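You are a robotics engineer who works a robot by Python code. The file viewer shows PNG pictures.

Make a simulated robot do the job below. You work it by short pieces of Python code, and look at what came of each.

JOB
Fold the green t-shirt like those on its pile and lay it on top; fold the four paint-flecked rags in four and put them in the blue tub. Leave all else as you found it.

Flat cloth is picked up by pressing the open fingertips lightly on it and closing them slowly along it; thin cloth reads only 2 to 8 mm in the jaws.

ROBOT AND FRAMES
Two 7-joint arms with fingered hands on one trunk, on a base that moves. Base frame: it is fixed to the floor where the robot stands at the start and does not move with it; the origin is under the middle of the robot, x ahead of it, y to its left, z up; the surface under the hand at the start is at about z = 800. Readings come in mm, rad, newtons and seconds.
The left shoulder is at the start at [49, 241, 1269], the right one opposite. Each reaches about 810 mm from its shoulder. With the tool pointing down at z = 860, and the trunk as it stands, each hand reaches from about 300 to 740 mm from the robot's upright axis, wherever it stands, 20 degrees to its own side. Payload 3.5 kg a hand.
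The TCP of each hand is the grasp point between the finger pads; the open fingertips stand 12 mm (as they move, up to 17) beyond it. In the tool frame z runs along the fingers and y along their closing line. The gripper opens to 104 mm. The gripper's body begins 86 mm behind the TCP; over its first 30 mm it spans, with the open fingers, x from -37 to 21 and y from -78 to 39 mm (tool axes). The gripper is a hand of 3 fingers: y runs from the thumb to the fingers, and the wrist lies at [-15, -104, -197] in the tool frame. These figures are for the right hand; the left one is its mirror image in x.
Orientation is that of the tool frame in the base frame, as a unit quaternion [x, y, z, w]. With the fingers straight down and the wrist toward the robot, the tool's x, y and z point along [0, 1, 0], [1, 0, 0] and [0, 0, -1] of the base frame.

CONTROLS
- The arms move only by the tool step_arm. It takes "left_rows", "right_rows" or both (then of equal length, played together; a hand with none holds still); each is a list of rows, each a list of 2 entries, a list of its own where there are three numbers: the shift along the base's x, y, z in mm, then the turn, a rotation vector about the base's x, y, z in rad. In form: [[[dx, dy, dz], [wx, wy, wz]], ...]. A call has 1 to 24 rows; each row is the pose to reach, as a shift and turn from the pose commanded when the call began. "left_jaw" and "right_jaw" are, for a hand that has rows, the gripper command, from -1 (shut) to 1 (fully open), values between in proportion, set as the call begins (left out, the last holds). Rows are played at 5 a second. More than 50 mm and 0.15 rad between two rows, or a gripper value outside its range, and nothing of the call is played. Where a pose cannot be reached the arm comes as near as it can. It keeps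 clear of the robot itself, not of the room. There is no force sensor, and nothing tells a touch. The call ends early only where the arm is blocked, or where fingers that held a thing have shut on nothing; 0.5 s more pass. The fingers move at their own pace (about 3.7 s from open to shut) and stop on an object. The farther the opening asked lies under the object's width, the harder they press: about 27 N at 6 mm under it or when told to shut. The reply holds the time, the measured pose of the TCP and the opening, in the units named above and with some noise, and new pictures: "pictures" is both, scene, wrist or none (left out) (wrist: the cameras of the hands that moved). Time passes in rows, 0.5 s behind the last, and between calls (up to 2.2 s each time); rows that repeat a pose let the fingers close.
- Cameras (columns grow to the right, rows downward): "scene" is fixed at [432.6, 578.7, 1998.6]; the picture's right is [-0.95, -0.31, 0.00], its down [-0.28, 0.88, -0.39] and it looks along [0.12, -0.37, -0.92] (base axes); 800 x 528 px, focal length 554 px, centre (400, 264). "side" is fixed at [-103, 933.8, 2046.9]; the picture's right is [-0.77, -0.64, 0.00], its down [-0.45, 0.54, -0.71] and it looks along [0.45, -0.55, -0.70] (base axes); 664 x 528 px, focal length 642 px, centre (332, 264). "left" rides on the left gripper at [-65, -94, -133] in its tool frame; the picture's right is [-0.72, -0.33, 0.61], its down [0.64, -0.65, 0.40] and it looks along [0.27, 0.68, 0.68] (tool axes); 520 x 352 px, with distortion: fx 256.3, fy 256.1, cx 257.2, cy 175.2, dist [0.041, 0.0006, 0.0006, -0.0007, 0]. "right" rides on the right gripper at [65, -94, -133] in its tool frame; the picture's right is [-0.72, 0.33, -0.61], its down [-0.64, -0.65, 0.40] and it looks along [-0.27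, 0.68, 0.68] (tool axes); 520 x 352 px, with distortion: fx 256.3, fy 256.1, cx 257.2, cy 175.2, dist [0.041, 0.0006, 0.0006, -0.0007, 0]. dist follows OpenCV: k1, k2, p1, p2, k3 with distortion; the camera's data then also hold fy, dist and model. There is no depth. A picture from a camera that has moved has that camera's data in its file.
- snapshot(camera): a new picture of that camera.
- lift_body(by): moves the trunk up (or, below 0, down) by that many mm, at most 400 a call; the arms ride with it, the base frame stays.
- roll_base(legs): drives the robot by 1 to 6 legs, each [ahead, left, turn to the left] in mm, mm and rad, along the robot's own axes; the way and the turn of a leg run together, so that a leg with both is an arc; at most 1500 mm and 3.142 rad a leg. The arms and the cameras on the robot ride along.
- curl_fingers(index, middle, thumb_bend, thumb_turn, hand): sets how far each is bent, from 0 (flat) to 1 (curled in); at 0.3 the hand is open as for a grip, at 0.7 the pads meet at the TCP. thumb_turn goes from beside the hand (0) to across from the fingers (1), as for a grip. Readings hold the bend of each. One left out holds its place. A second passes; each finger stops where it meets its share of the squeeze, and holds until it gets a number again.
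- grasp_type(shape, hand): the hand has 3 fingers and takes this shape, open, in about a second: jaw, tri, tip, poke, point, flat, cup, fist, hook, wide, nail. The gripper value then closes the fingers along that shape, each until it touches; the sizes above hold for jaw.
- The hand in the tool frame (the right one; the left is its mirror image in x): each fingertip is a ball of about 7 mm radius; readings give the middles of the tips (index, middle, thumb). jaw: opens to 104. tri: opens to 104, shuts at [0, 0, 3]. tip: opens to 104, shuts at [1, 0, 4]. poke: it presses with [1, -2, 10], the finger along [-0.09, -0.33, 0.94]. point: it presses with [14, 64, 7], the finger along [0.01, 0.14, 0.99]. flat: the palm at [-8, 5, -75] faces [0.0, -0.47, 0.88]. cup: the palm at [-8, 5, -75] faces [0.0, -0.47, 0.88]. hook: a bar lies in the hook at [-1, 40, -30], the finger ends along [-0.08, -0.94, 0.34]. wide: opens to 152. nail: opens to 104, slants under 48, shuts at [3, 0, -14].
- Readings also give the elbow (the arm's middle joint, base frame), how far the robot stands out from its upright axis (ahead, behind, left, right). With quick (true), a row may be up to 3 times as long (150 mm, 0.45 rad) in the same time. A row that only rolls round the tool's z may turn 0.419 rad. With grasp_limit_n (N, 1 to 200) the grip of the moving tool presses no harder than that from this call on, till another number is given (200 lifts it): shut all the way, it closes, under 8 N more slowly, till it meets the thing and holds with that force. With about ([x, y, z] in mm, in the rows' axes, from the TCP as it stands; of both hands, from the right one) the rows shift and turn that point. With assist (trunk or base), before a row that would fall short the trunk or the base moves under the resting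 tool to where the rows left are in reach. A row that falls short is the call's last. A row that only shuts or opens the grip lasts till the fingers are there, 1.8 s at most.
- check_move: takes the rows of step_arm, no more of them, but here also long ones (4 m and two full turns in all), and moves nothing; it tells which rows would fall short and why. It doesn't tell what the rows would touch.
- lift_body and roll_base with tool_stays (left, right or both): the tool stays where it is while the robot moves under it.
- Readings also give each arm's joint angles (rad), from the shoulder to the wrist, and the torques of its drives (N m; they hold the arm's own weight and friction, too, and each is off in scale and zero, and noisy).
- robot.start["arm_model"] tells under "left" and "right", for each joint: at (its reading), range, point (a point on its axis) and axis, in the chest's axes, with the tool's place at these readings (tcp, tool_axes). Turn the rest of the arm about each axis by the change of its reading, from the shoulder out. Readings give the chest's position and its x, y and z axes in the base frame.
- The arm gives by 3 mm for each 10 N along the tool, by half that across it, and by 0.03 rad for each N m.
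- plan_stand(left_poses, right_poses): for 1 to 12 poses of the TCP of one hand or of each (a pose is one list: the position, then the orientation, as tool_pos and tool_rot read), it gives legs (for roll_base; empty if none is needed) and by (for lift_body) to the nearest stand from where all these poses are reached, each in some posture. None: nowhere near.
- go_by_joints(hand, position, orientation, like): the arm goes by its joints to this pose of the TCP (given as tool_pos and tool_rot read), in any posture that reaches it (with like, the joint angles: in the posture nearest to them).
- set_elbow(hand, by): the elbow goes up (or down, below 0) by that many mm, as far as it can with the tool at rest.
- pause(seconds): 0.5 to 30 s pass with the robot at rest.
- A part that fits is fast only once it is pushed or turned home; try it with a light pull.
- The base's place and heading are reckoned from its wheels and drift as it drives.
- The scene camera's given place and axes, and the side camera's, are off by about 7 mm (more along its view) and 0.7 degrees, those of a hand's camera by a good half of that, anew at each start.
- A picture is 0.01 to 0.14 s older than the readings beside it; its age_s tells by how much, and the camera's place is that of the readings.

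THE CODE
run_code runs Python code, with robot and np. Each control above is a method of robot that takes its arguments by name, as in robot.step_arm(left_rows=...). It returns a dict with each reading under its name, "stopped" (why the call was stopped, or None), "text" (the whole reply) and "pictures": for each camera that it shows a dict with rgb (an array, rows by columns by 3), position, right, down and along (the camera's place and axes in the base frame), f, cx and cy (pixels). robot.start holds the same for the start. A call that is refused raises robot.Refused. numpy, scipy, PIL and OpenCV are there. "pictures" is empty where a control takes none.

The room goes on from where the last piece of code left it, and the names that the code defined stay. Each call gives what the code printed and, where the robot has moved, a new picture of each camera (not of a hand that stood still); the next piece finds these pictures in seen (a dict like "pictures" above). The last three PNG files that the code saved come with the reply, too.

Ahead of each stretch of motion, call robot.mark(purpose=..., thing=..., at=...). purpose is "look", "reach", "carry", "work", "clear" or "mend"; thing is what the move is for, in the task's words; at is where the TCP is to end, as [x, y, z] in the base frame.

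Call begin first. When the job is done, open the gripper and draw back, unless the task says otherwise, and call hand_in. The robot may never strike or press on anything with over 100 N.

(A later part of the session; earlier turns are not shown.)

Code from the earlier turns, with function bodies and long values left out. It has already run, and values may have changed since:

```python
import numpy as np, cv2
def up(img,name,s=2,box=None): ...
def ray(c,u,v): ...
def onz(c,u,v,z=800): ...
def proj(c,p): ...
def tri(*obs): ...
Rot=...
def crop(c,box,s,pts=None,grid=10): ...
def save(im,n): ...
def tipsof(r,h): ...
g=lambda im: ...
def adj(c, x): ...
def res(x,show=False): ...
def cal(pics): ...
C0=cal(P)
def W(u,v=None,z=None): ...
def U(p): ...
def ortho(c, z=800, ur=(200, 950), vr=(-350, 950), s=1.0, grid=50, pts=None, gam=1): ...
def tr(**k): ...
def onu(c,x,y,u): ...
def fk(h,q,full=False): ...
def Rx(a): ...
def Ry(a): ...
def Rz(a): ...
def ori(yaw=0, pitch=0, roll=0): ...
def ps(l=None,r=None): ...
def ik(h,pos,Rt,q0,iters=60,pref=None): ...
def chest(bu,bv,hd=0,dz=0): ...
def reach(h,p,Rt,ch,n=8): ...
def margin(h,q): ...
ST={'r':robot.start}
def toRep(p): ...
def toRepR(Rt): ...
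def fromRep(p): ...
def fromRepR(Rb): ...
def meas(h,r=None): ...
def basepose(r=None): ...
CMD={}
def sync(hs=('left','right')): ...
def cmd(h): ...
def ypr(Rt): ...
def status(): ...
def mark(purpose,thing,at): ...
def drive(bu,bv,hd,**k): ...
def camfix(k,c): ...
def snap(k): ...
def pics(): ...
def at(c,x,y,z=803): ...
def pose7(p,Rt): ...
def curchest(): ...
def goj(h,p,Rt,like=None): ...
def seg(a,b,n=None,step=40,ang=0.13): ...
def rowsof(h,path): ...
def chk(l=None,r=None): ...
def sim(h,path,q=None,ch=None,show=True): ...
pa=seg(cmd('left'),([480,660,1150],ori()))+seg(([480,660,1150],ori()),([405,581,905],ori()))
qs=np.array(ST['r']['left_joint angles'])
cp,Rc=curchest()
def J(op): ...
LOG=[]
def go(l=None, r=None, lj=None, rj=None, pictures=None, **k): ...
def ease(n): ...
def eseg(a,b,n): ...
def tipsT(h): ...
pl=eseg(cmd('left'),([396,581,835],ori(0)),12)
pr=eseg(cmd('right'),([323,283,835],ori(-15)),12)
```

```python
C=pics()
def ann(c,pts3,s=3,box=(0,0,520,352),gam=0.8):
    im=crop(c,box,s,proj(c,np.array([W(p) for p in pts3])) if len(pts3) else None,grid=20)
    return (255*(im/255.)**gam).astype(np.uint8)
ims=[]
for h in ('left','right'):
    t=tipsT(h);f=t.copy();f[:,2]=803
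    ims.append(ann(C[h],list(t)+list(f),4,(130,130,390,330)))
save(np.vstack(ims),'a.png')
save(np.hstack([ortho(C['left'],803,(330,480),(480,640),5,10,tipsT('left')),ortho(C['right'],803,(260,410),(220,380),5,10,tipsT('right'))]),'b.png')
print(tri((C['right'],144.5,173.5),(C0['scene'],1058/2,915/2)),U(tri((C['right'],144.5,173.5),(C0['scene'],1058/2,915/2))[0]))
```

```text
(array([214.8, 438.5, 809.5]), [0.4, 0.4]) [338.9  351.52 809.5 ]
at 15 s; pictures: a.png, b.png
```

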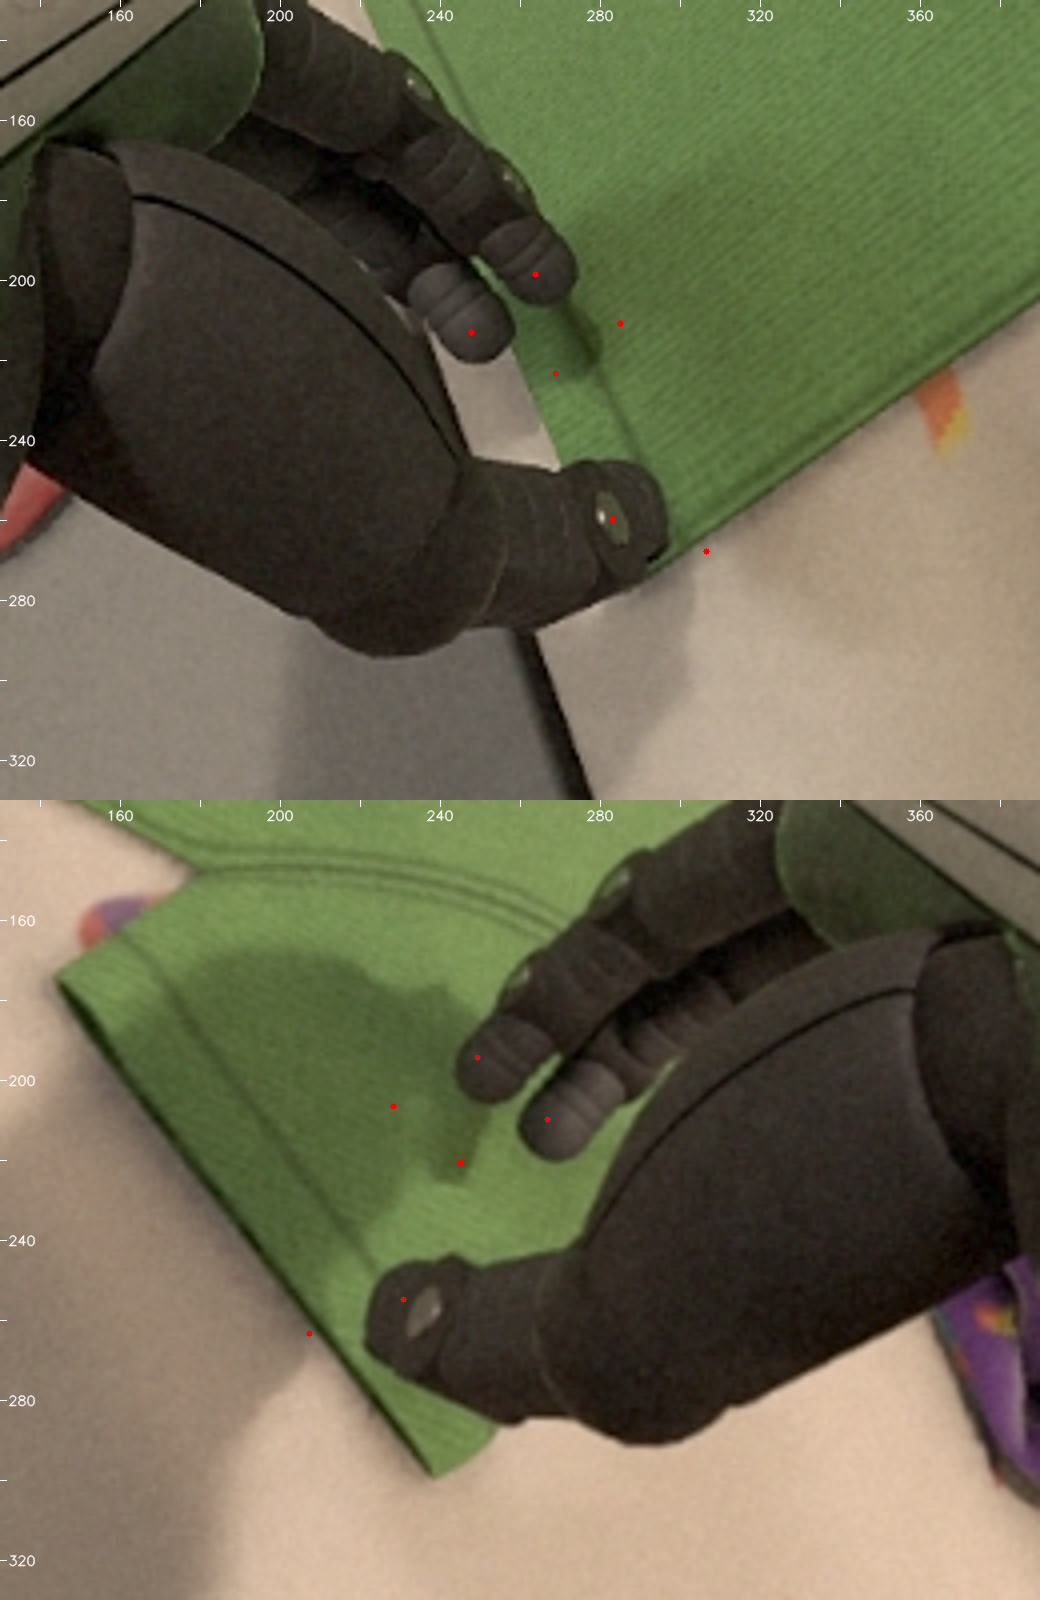

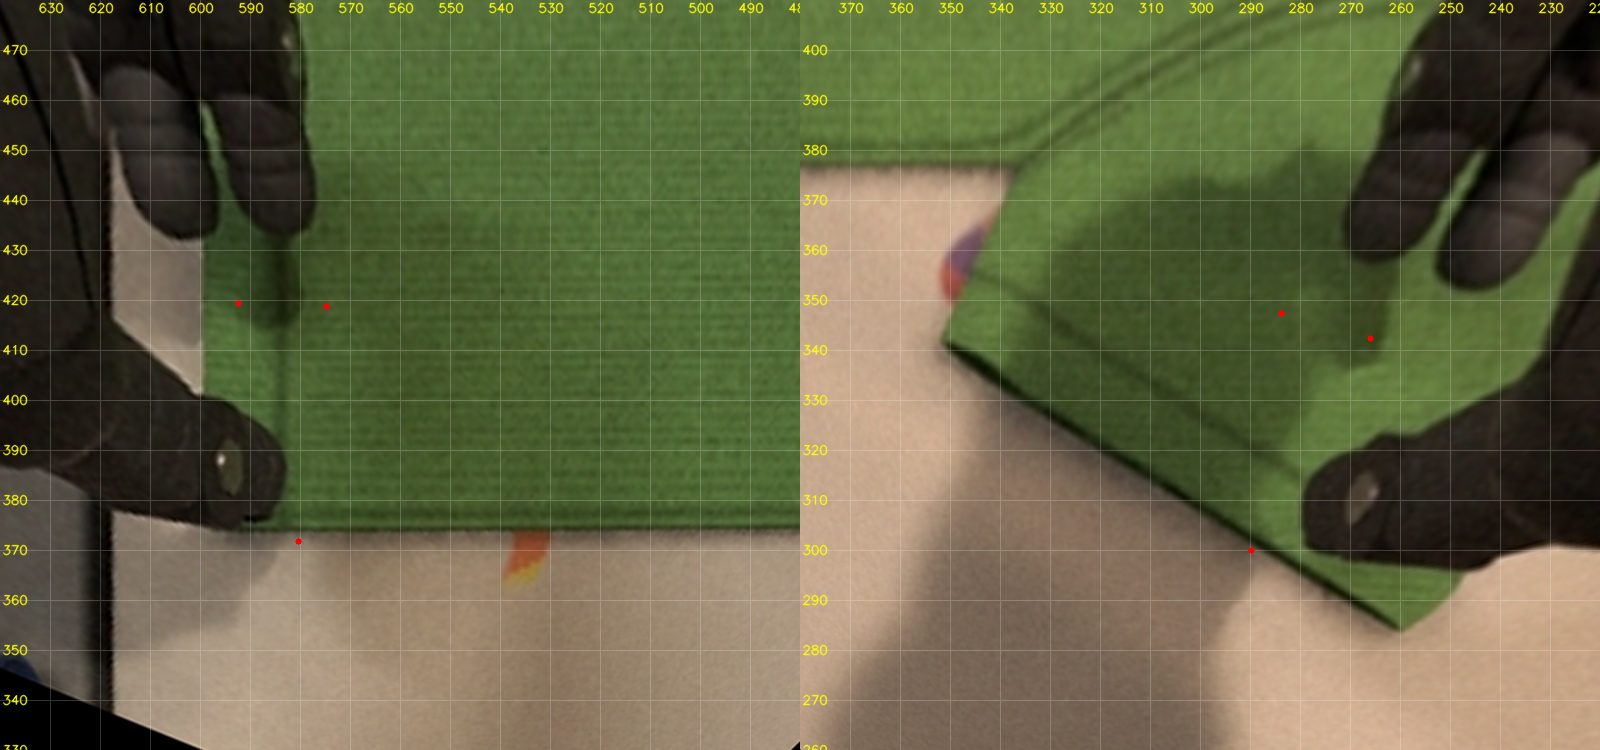

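```python
def force(h,r0,r1):
    # change of the force on the tool (table axes) from joint torques
    q=np.array(r1[h+'_joint angles']);p,Rt,pts,axs=fk(h,q,True);Jv=np.cross(axs,p-pts)/1000
    d=np.array(r1[h+'_joint torques'])-np.array(r0[h+'_joint torques'])
    wgt=np.array([1,1,1,1.5,4,4,4]);F=np.linalg.lstsq(Jv*wgt[:,None],d*wgt,rcond=None)[0]
    return -(curchest()[1]@F).round(1),d
r0=ST['r']
go(eseg(cmd('left'),([395,580,811],ori(0)),4),eseg(cmd('right'),([323,283,811],ori(-15)),4));status()
for h in ('left','right'):print(ST['r'][h+'_fingertips'],ST['r'][h+'_bend'],tipsT(h),force(h,r0,ST['r']))
```

```text
t 16.3 stopped: None base [ 51.7 402.5  -0.2] chest [  77.  400. 1271.] bow 4.7
  left [396.  579.8 812.6] [-0.   0.2 -0.3] cmd [395. 580. 811.] open 33.5 q [-0.14  0.41 -0.47  2.15 -0.12 -1.21  0.65] elb [ 59. 750. 989.]
  right [323.7 283.5 813.4] [-15.1   0.2   0.2] cmd [323. 283. 811.] open 30.9 q [-0.18  0.33 -0.82  2.19 -0.56 -1.49  1.11] elb [ 40.  82. 982.]
[[-6.0, 22.9, 3.0], [11.6, 23.5, 4.6], [-0.4, -24.0, 2.5]] [0.58, 0.58, 0.57, 1.0] [[418.86 573.8  809.71]
 [419.48 591.39 808.03]
 [371.96 579.43 810.02]] (array([-0.6,  0.1,  6. ]), array([-0.97, -0.63, -0.42, -2.18,  0.23, -0.57,  0.  ]))
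[[6.9, 22.6, 3.3], [-10.7, 21.5, 4.2], [0.1, -24.5, 2.7]] [0.58, 0.58, 0.58, 1.0] [[347.34 284.28 810.18]
 [341.7  267.58 809.23]
 [300.1  289.98 810.63]] (array([0.5, 0.3, 3.2]), array([-1.66,  0.83, -0.05, -1.1 ,  0.27, -0.22,  0.02]))
at 16 s; pictures: scene, right, left, side
```

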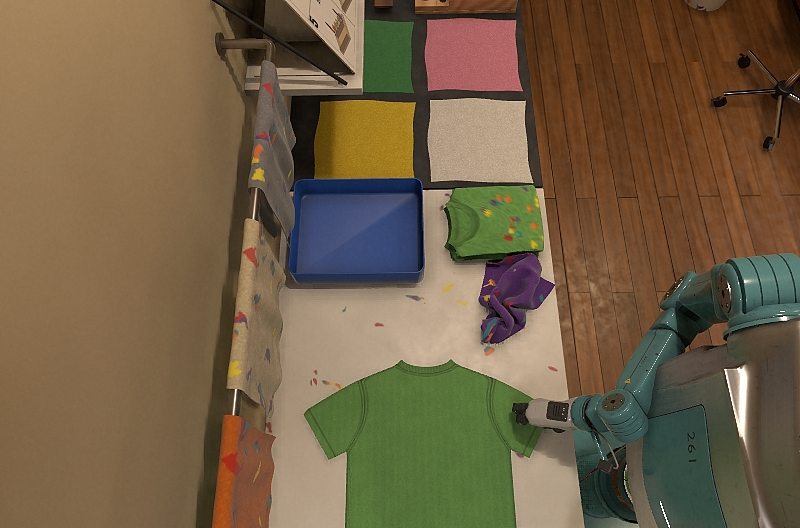

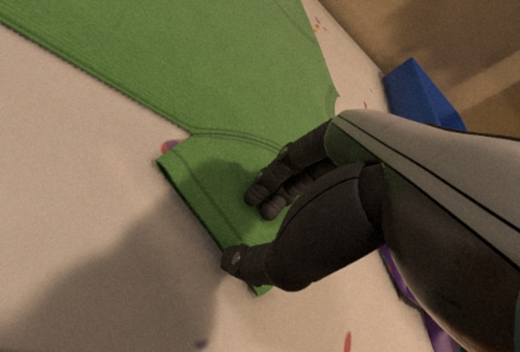

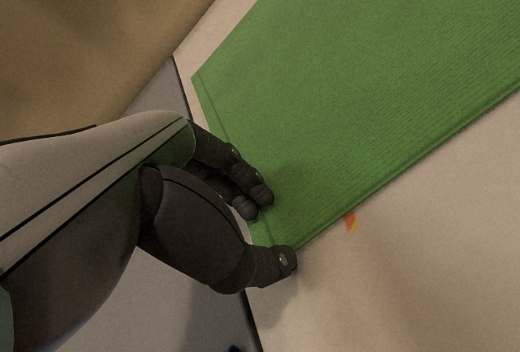

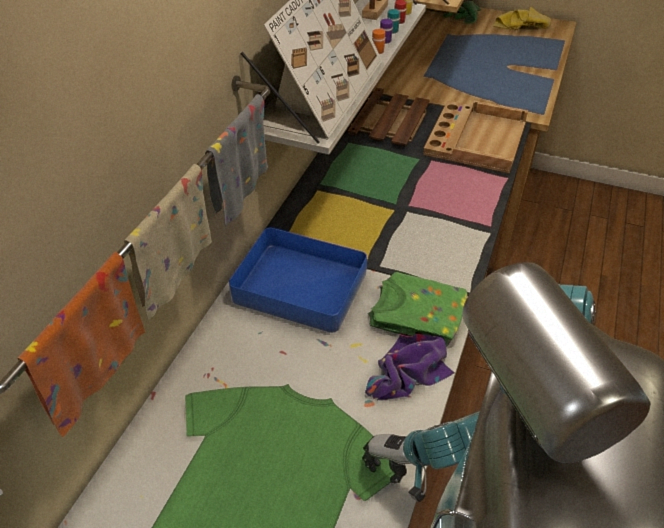

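```python
def ydir(yaw): return np.array([np.cos(np.radians(yaw)),np.sin(np.radians(yaw)),0])
def closing(p,yaw,shift,z,pitch=0,n=7,hold=3,p0=None):
    p=np.array(p,float);out=[]
    for i in range(1,n+1):
        q=p+ydir(yaw)*shift*min(1,i/(n-1));q[2]=z
        out.append((q,ori(yaw,pitch)))
    return out+[out[-1]]*hold
mark('work','green t-shirt',[407,580,810])
go(closing([395,580,0],0,11,809.5,3),closing([323,283,0],-15,11,810,3),0,0);status()
for h in ('left','right'):print(ST['r'][h+'_fingertips'],ST['r'][h+'_bend'],tipsT(h),force(h,r0,ST['r']))
def handviews(box=(150,120,370,320),s=4):
    C={k:snap(k) for k in ('left','right')}
    save(np.hstack([ann(C['left'],[],s,box),ann(C['right'],[],s,box)]),'h.png');return C
```

```text
t 18.9 stopped: None base [ 51.7 402.5  -0.2] chest [  76.  400. 1271.] bow 4.6
  left [406.6 579.3 813.2] [-0.   3.3 -0.4] cmd [406.  580.  809.5] open 0.0 q [-0.15  0.41 -0.47  2.13 -0.16 -1.15  0.67] elb [ 57. 748. 989.]
  right [333.5 281.  813.7] [-15.   3.   0.] cmd [333.6 280.2 810. ] open 0.0 q [-0.17  0.33 -0.83  2.17 -0.6  -1.45  1.12] elb [ 42.  81. 982.]
[[-6.5, 2.0, 4.6], [11.4, 0.7, 3.3], [-0.3, -10.9, 3.9]] [0.7, 0.71, 0.7, 1.0] [[408.87 572.8  808.77]
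 [407.51 590.71 809.86]
 [395.96 579.01 808.68]] (array([-3.4, -0.1, 10.1]), array([-1.36,  0.51, -0.38, -3.47,  0.12, -0.56, -0.06]))
[[6.0, -0.3, 3.3], [-9.9, 1.9, 4.1], [-1.4, -9.0, 3.9]] [0.71, 0.71, 0.7, 1.0] [[334.95 286.8  810.39]
 [332.99 270.87 809.7 ]
 [324.67 281.9  809.33]] (array([-1. ,  1. ,  6.8]), array([-2.09,  2.04, -0.04, -2.29,  0.29, -0.31, -0.05]))
at 19 s; pictures: scene, right, left, side
```

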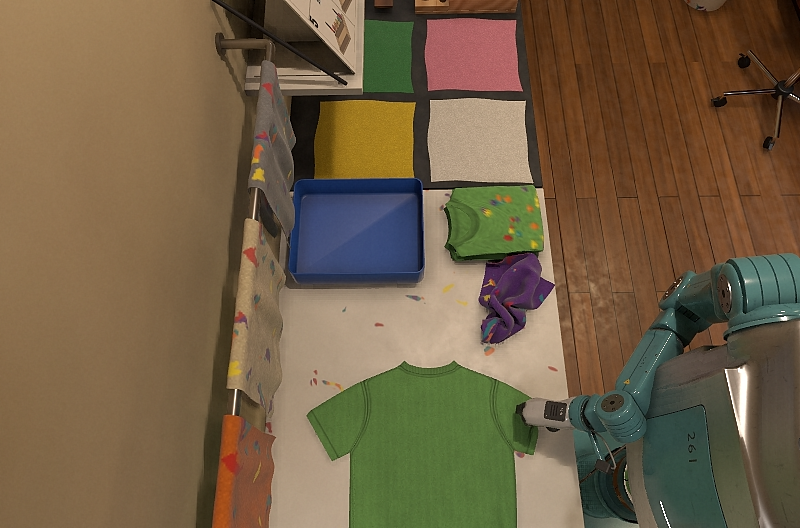

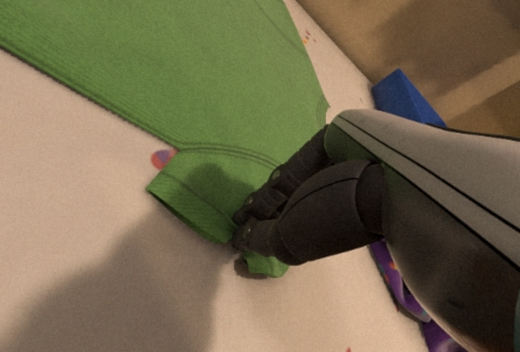

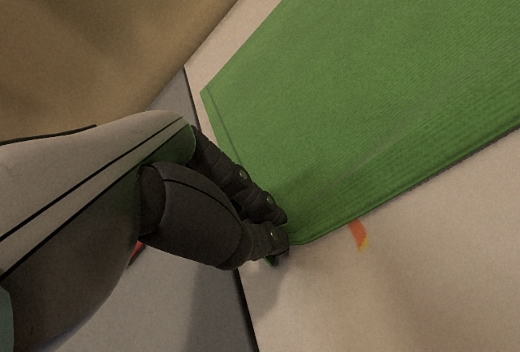

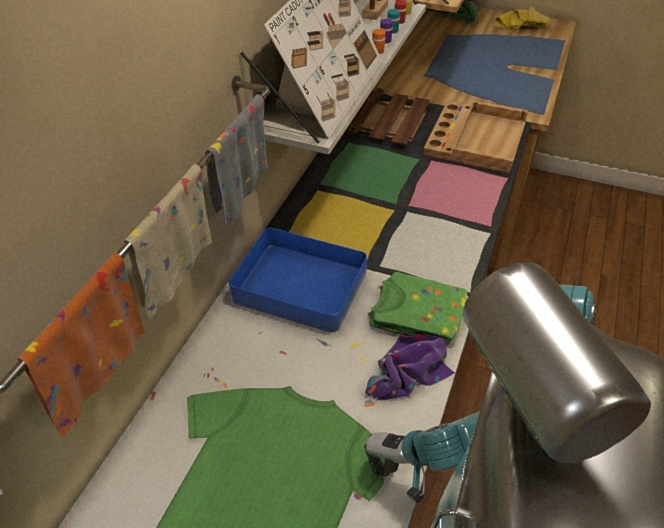

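```python
C=handviews((190,160,330,300),6)
Sx=snap('scene')
save(ortho(Sx,803,(250,850),(100,650),2,50),'a.png')
```

```text
at 19 s; pictures: h.png, a.png
```

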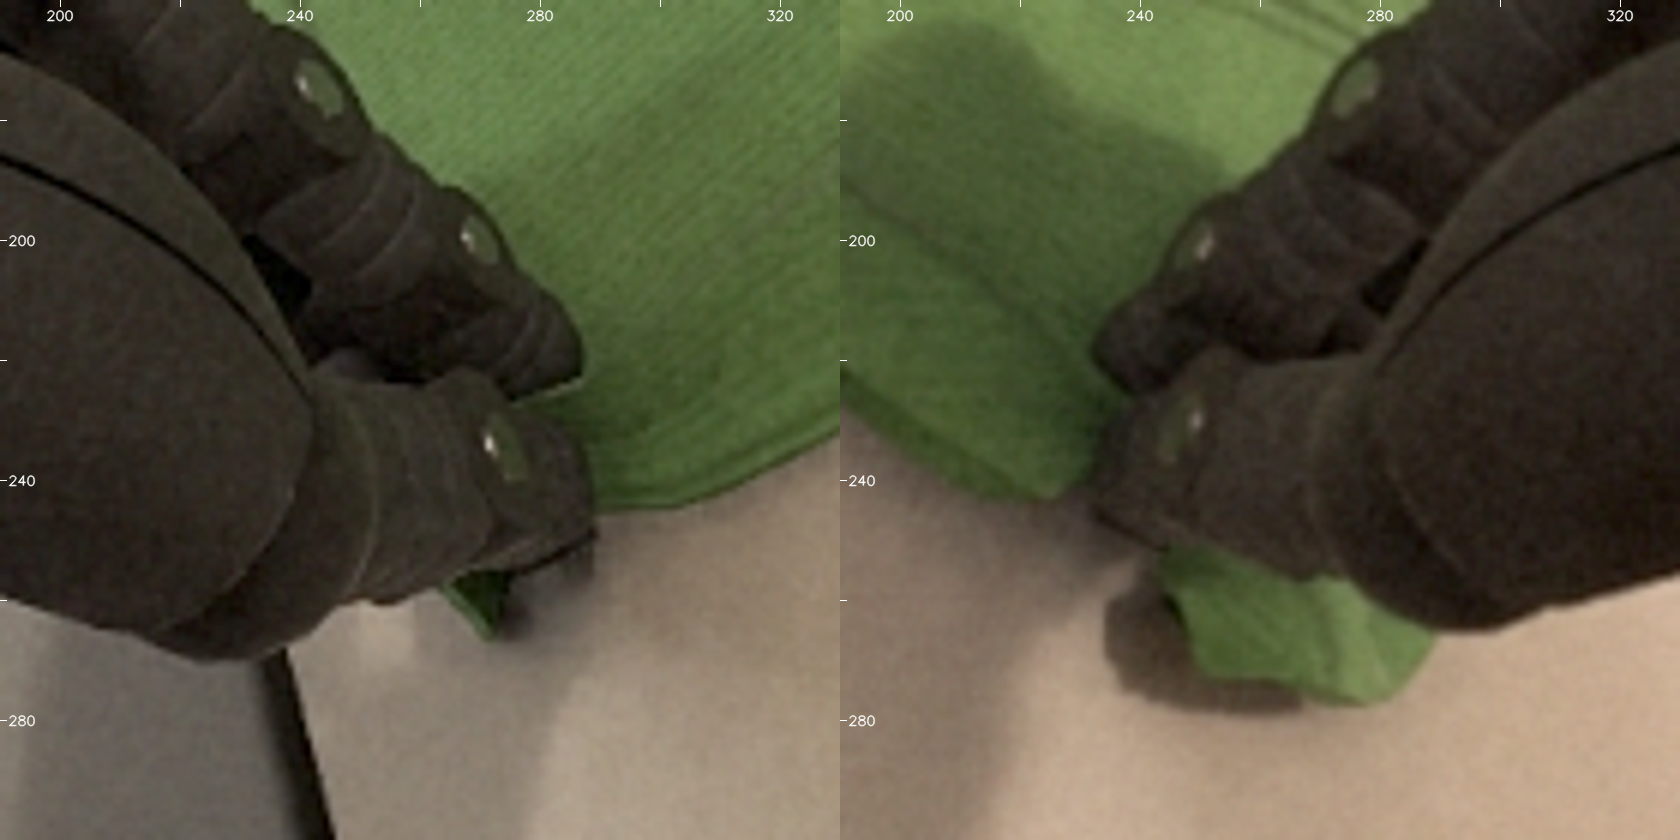

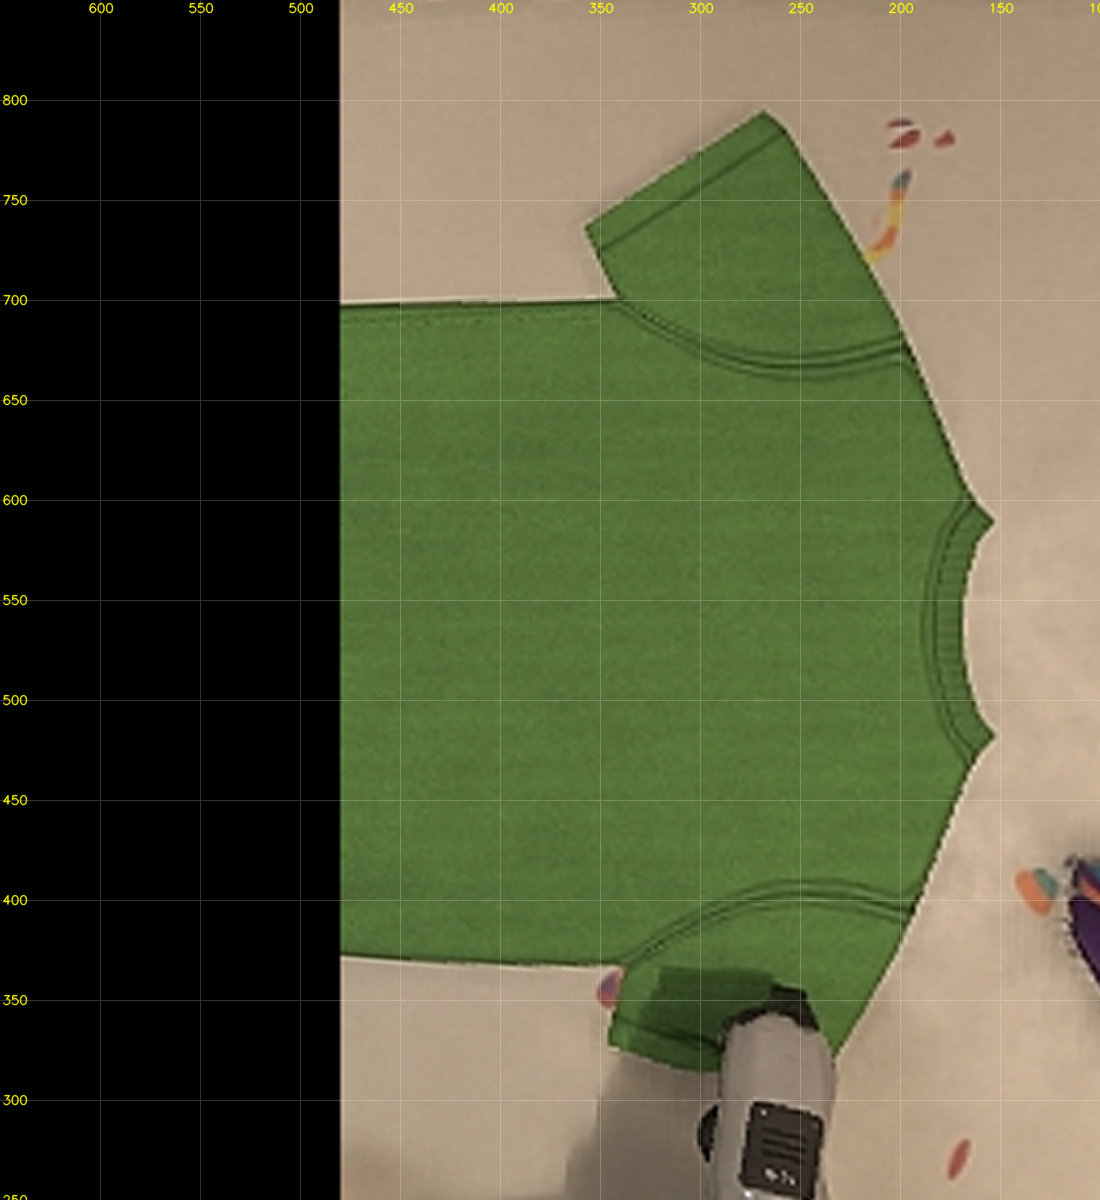

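```python
def arc(p0,p1,h,o0,o1,ts):
    # half ellipse from p0 to p1, height h over the chord; o=(yaw,pitch,roll)
    p0=np.array(p0,float);p1=np.array(p1,float);o0=np.array(o0,float);o1=np.array(o1,float);out=[]
    for t in ts:
        s=(1-np.cos(np.pi*t))/2; s=0.75*s+0.25*t
        p=p0+(p1-p0)*s;p[2]+=h*np.sin(np.pi*t)
        out.append((p,ori(*(o0+(o1-o0)*t))))
    return out
ts=np.arange(1,21)/20
AL=arc([406,580,813],[484,580,826],32,(0,3,0),(0,-35,0),ts)
AR=arc([333.6,280.5,813],[566,280.5,828],92,(-15,3,0),(15,-22,0),ts)
chk(AL,AR)
mark('work','green t-shirt',AR[-1][0])
go(AL[:10],AR[:10]);status()
```

```text
every row is in reach
left fingertips at the last pose, as now bent (base frame): [[285.0, 693.0, 822.0], [279.0, 710.0, 823.0], [273.0, 697.0, 829.0]]
right fingertips at the last pose, as now bent (base frame): [[449.0, 445.0, 826.0], [459.0, 432.0, 824.0], [445.0, 434.0, 828.0]]
t 21.6 stopped: None base [ 51.7 402.5  -0.2] chest [  77.  400. 1271.] bow 4.7
  left [445.5 579.3 851.9] [ -0.1 -15.7  -0.1] cmd [445.  580.  851.5] open 0.0 q [ 0.23  0.32 -0.42  1.99  0.19 -1.64  0.5 ] elb [165. 725. 987.]
  right [450.  280.6 913.6] [-0.1 -9.5 -0.1] cmd [449.8 280.5 912.5] open 0.0 q [ 0.33  0.22 -0.56  2.12  0.06 -1.81  0.61] elb [194. 109. 987.]
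at 22 s; pictures: scene, right, left, side
```

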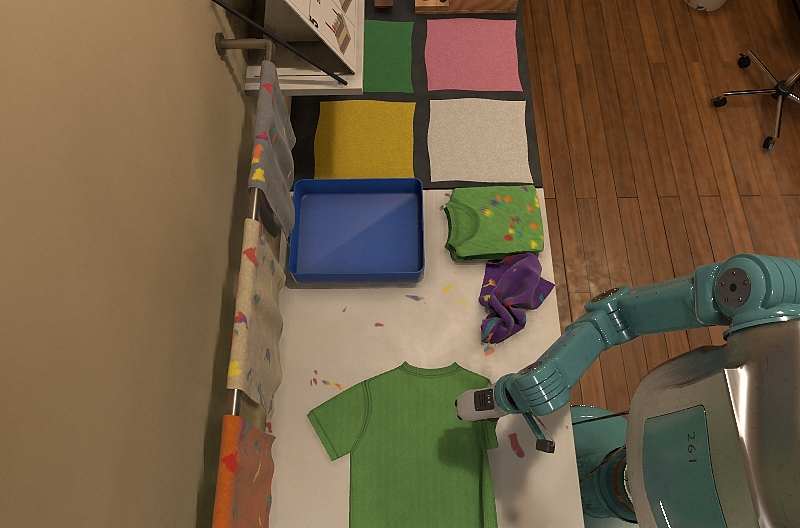

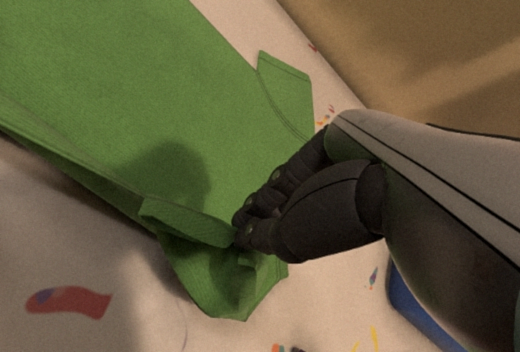

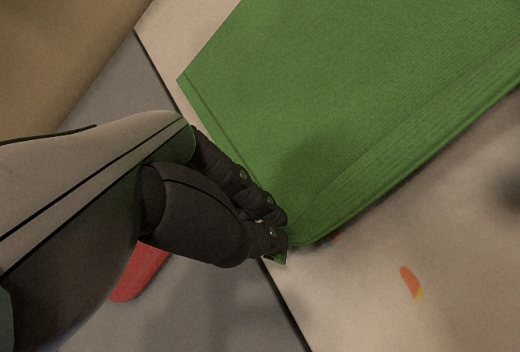

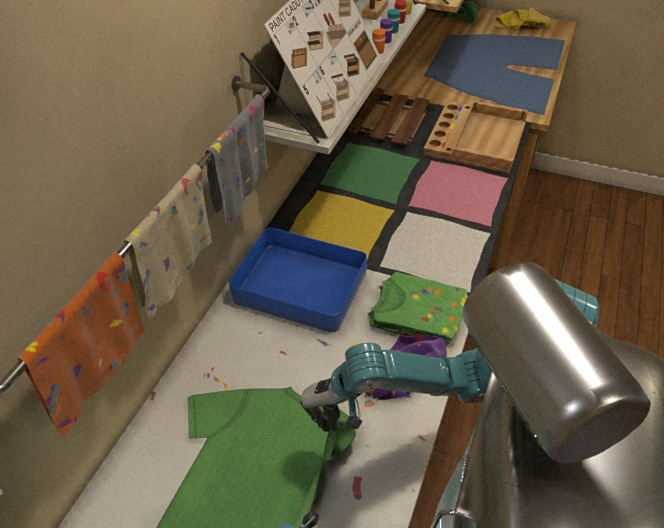

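```python
go(AL[10:],AR[10:]);status()
def tops(z=806,ur=(330,830),vr=(100,650),s=1.5,cams=('scene','side','left','right'),name='t.png',grid=50):
    C={k:snap(k) for k in cams}
    ims=[ortho(C[k],z,ur,vr,s,grid,gam=0.85) for k in cams]
    save(np.hstack(ims) if len(ims)<4 else np.vstack([np.hstack(ims[:2]),np.hstack(ims[2:])]),name);return C
C=tops()
```

```text
t 24.2 stopped: None base [ 51.7 402.5  -0.2] chest [  77.  400. 1271.] bow 4.7
  left [484.7 579.6 826.1] [ -0.2 -34.7  -0.3] cmd [484. 580. 826.] open 0.0 q [ 0.53  0.2  -0.41  1.45  0.35 -1.75  0.38] elb [ 250.  691. 1013.]
  right [565.9 280.7 828.4] [ 15.2 -21.9   0.2] cmd [566.  280.5 828. ] open 0.0 q [ 0.74  0.16 -0.66  1.2   0.43 -1.42  0.27] elb [ 300.  129. 1046.]
at 24 s; pictures: scene, right, left, side, t.png
```

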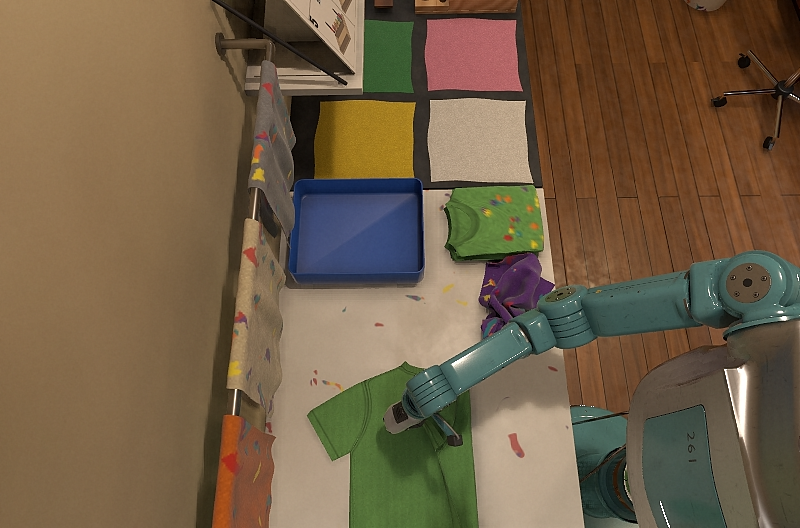

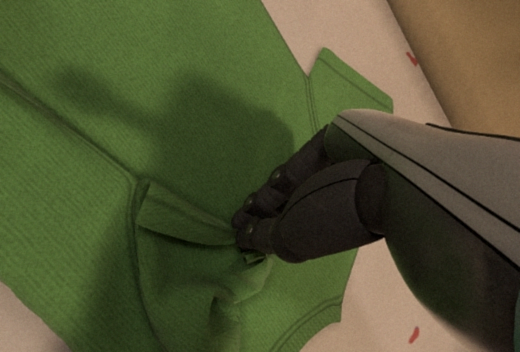

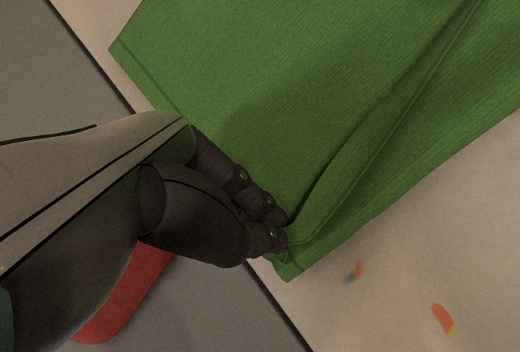

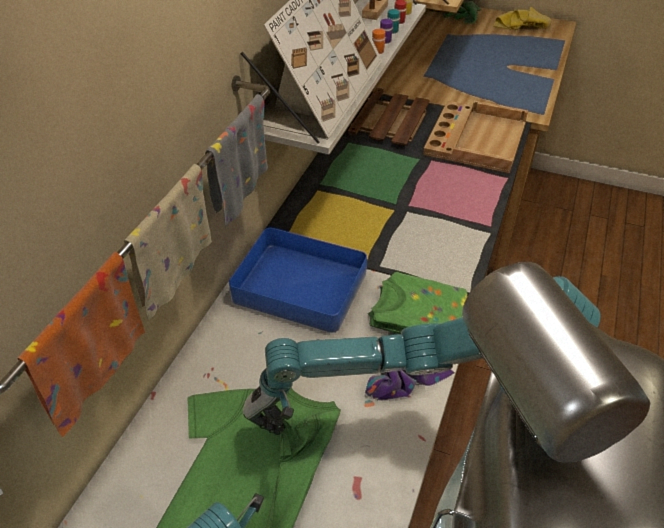

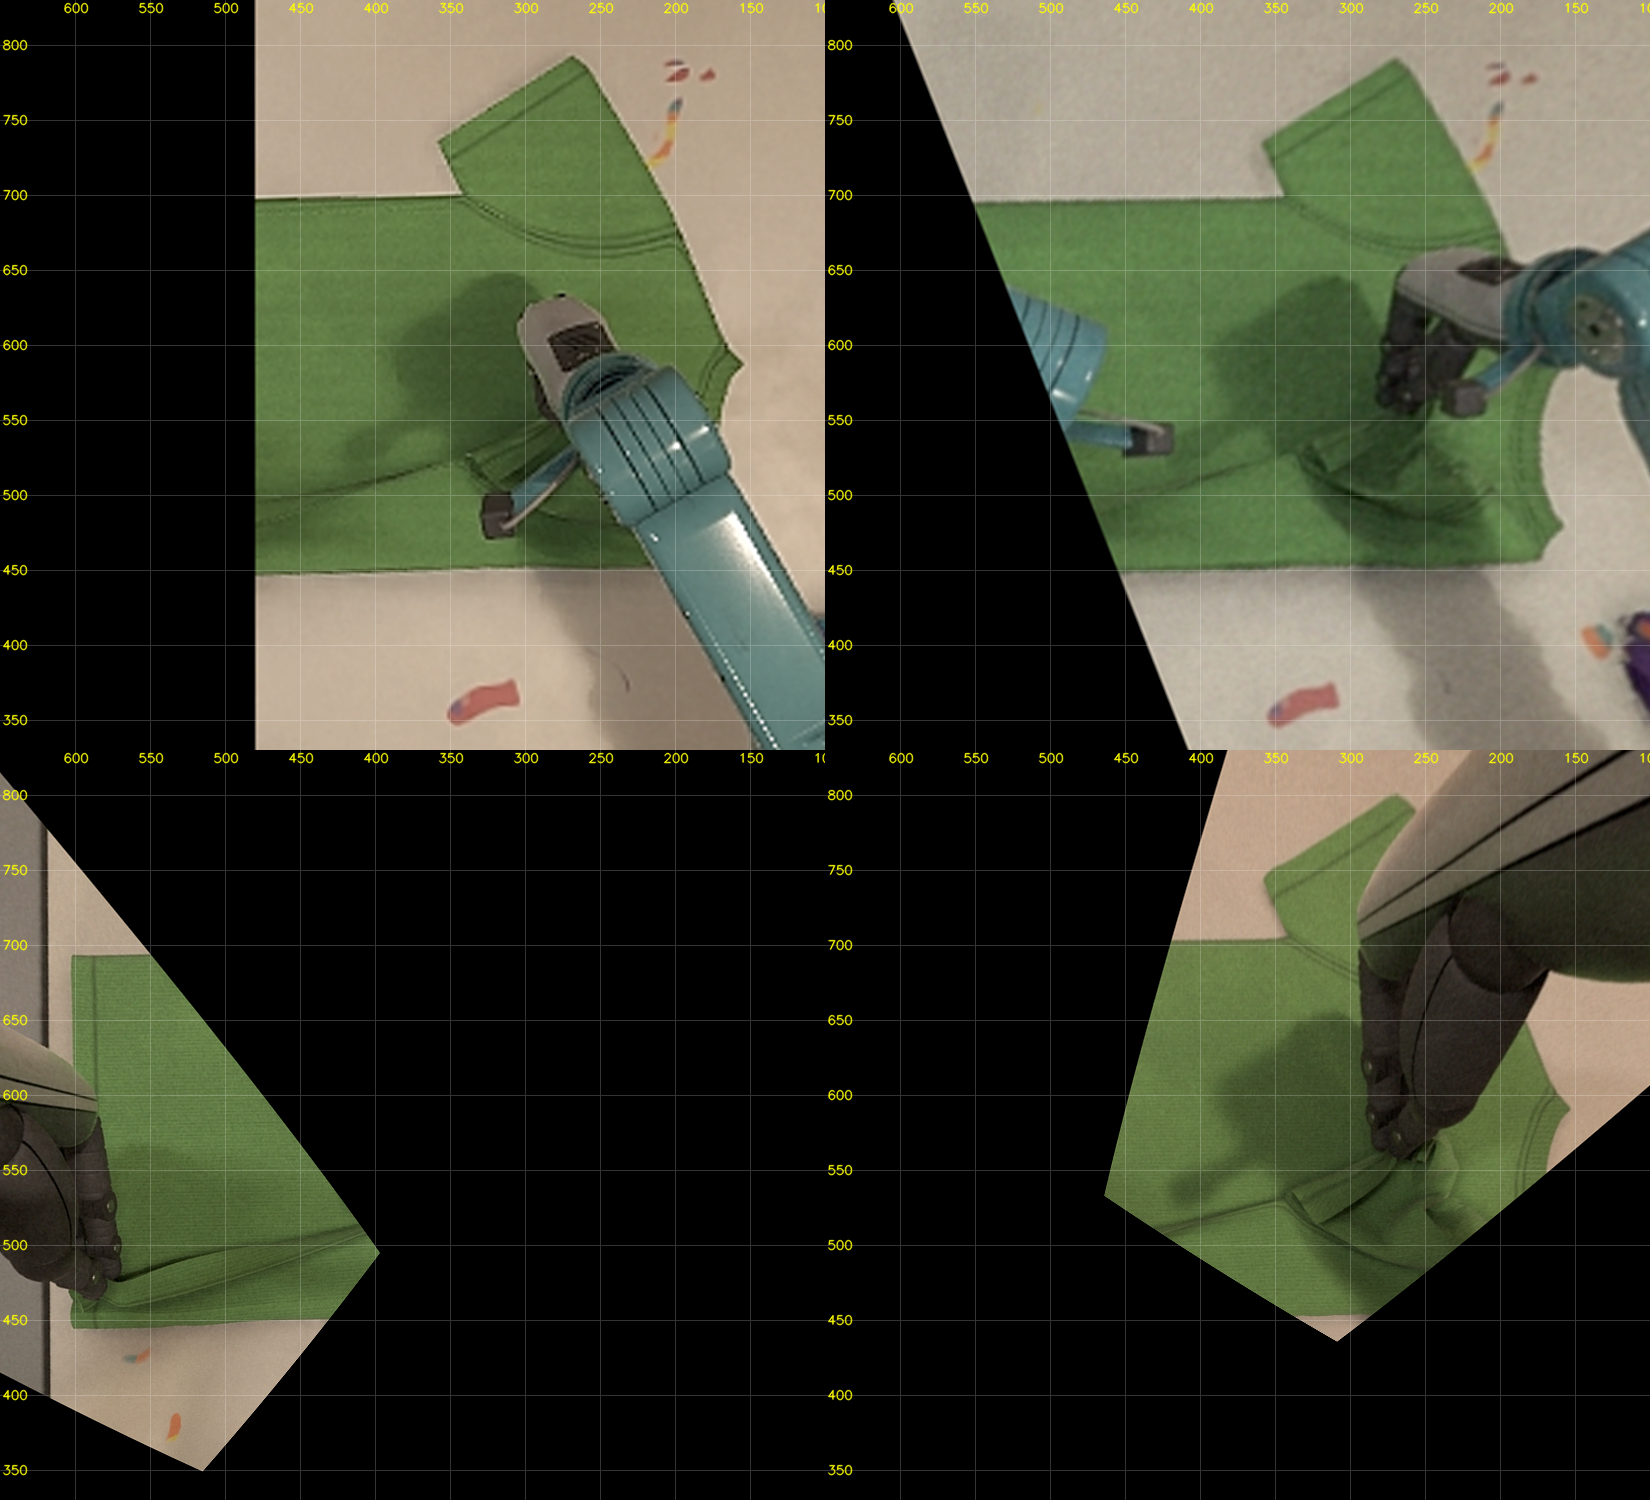

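```python
def path(start,*wps):
    # wps: (pos,R,n)
    out=[];a=start
    for p,Rt,n in wps:
        out+=seg(a,(p,Rt),n);a=(p,Rt)
    return out
pl=path(cmd('left'),([494,580,826],ori(0,-30),4),([530,580,823],ori(0,-10),5),([560,578,865],ori(0,0),3))
pr=path(cmd('right'),([576,283,828],ori(15,-20),4),([612,292,826],ori(15,-5),5),([640,292,875],ori(15,5),3))
chk(pl,pr)
mark('clear','green t-shirt',pr[-1][0])
go(pl,pr,26,26);status()
C=tops()
```

```text
every row is in reach
left fingertips at the last pose, as now bent (base frame): [[360.0, 716.0, 861.0], [352.0, 733.0, 862.0], [347.0, 719.0, 861.0]]
right fingertips at the last pose, as now bent (base frame): [[517.0, 479.0, 873.0], [529.0, 466.0, 872.0], [516.0, 469.0, 872.0]]
t 27.1 stopped: None base [ 51.7 402.5  -0.2] chest [  77.  400. 1270.] bow 4.7
  left [560.5 578.6 865.6] [ 0.1  0.4 -0.1] cmd [560. 578. 865.] open 24.4 q [ 0.39  0.29 -0.44  1.75  0.1  -1.32  0.49] elb [210. 714. 998.]
  right [639.8 292.1 875.7] [15.1  4.8 -0.2] cmd [640. 292. 875.] open 28.6 q [ 0.68  0.21 -0.62  1.38  0.27 -1.07  0.33] elb [ 284.  111. 1035.]
at 27 s; pictures: scene, right, left, side, t.png
```

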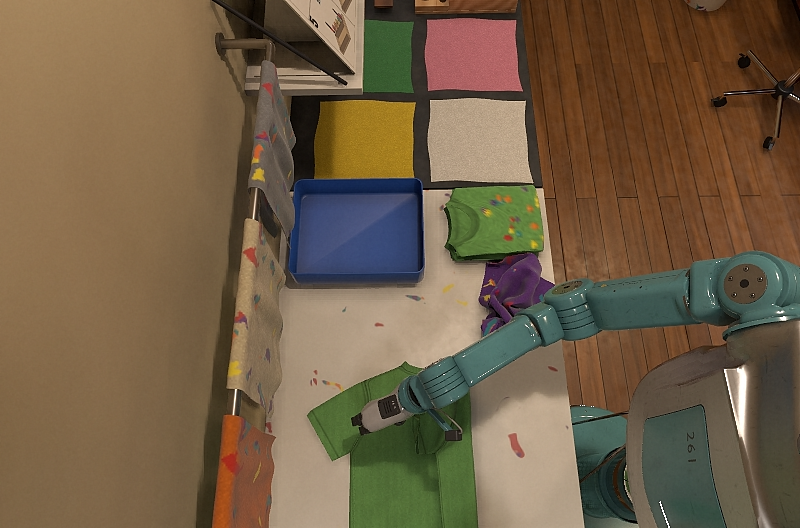

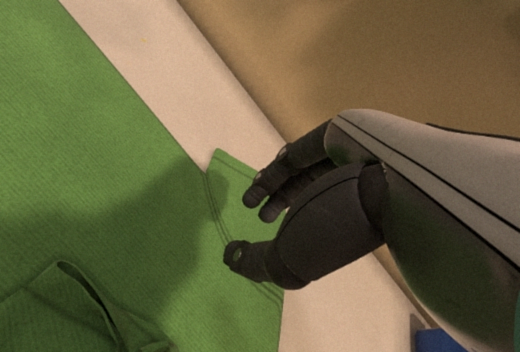

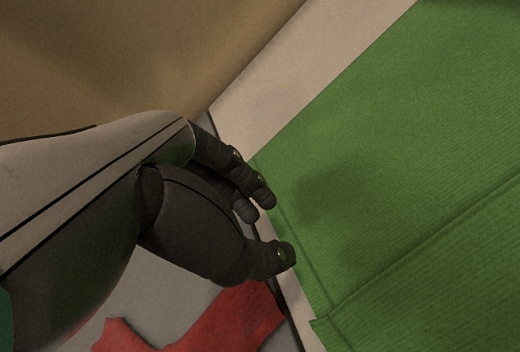

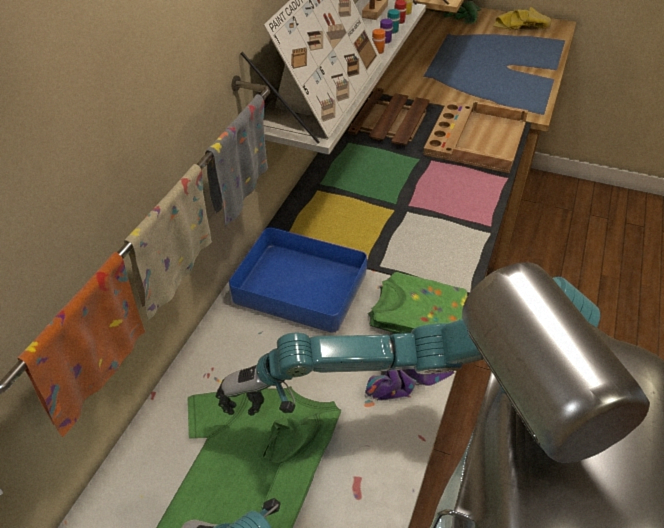

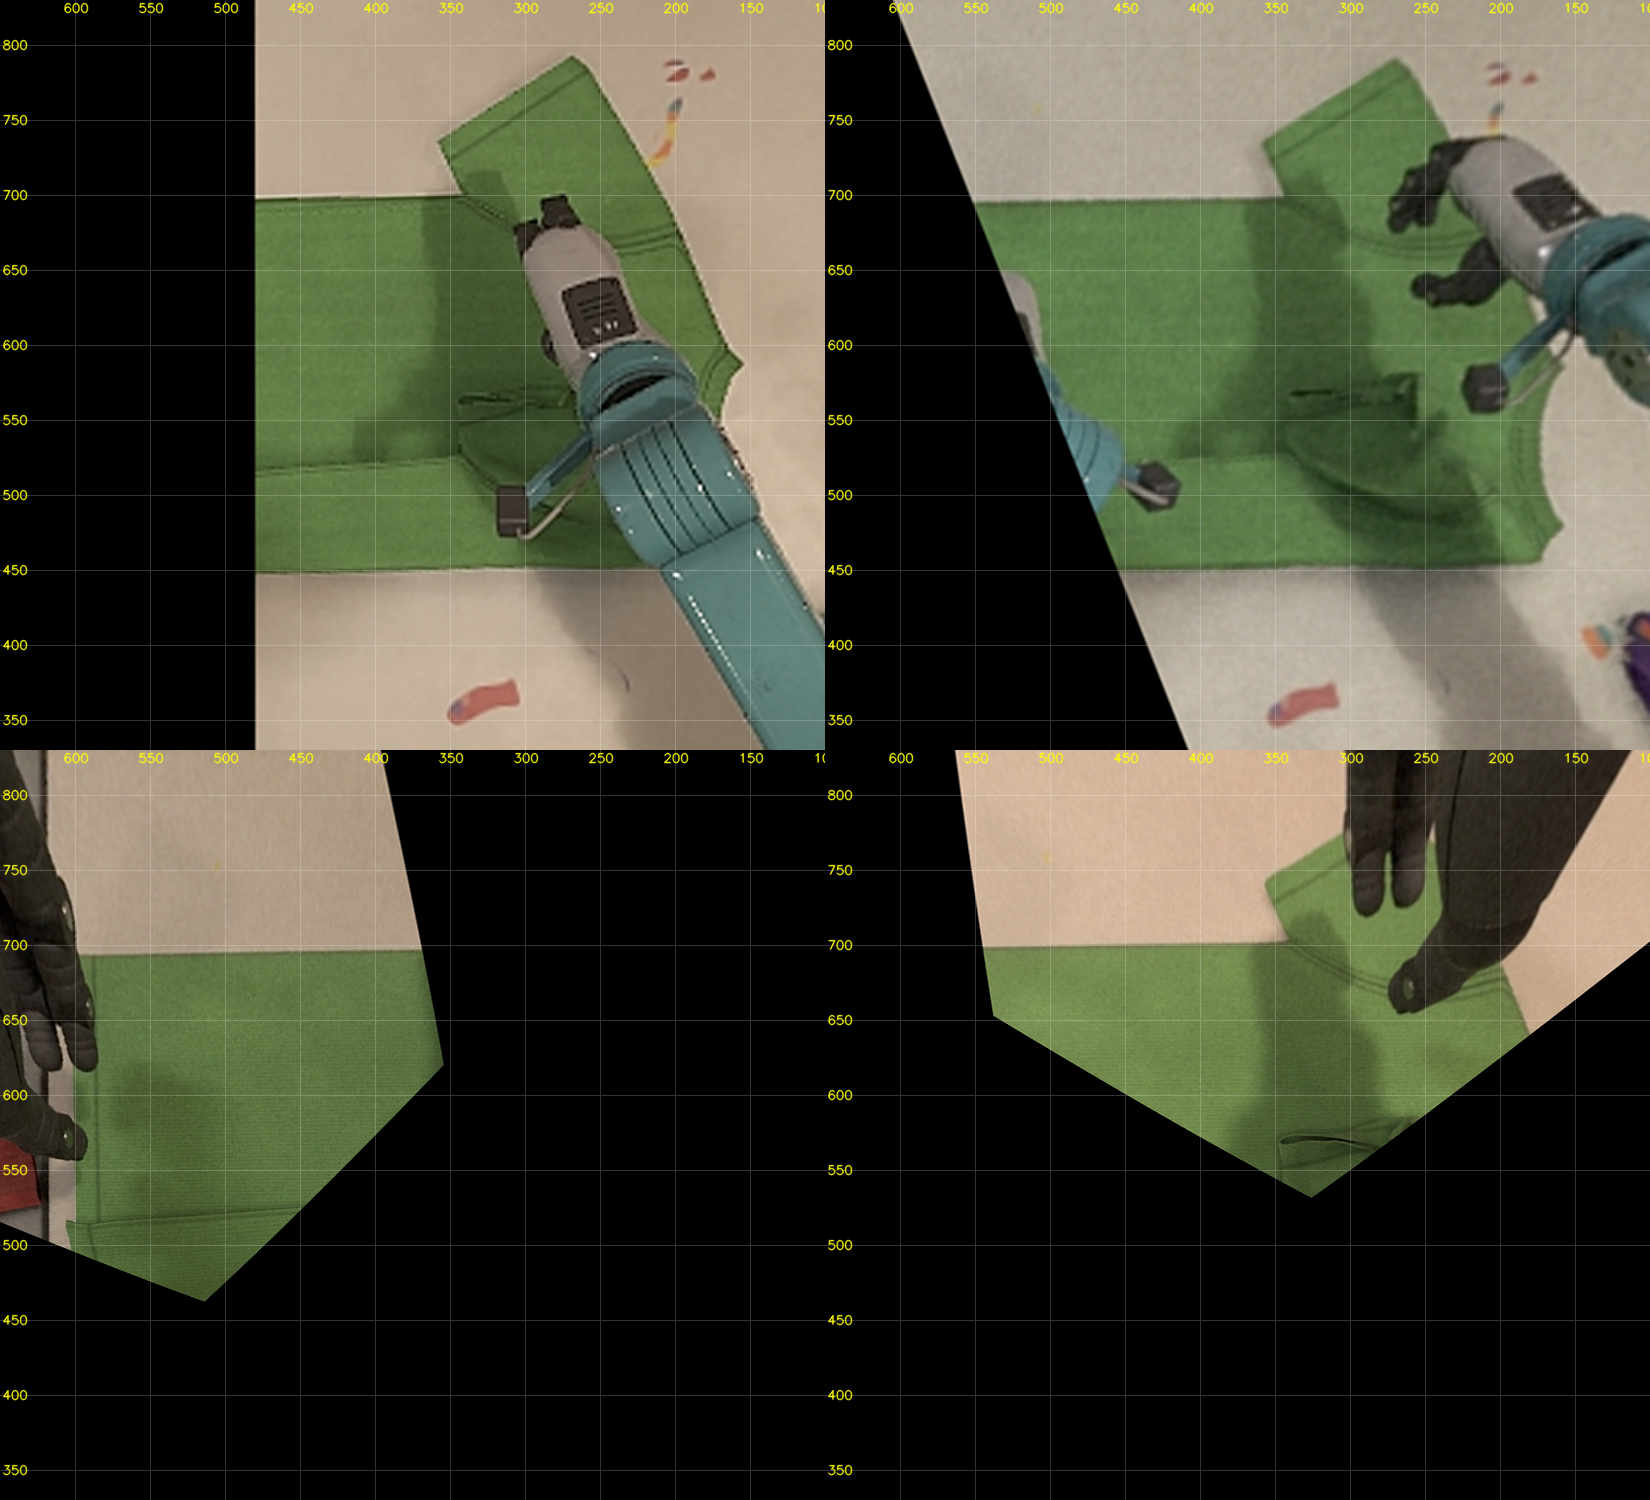

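```python
def G(im,g=0.6): return (255*(im/255.)**g).astype(np.uint8)
def avg(k,n=4):
    cs=[snap(k) for i in range(n)];c=dict(cs[0]);c['rgb']=np.mean([x['rgb'].astype(float) for x in cs],0).round().astype(np.uint8);return c
Dv=avg('side');Rv=avg('right',2)
save(np.vstack([G(crop(Dv,(235,390,355,480),10)),G(crop(Rv,(0,240,200,352),6))]),'a.png')
```

```text
at 27 s; pictures: a.png
```

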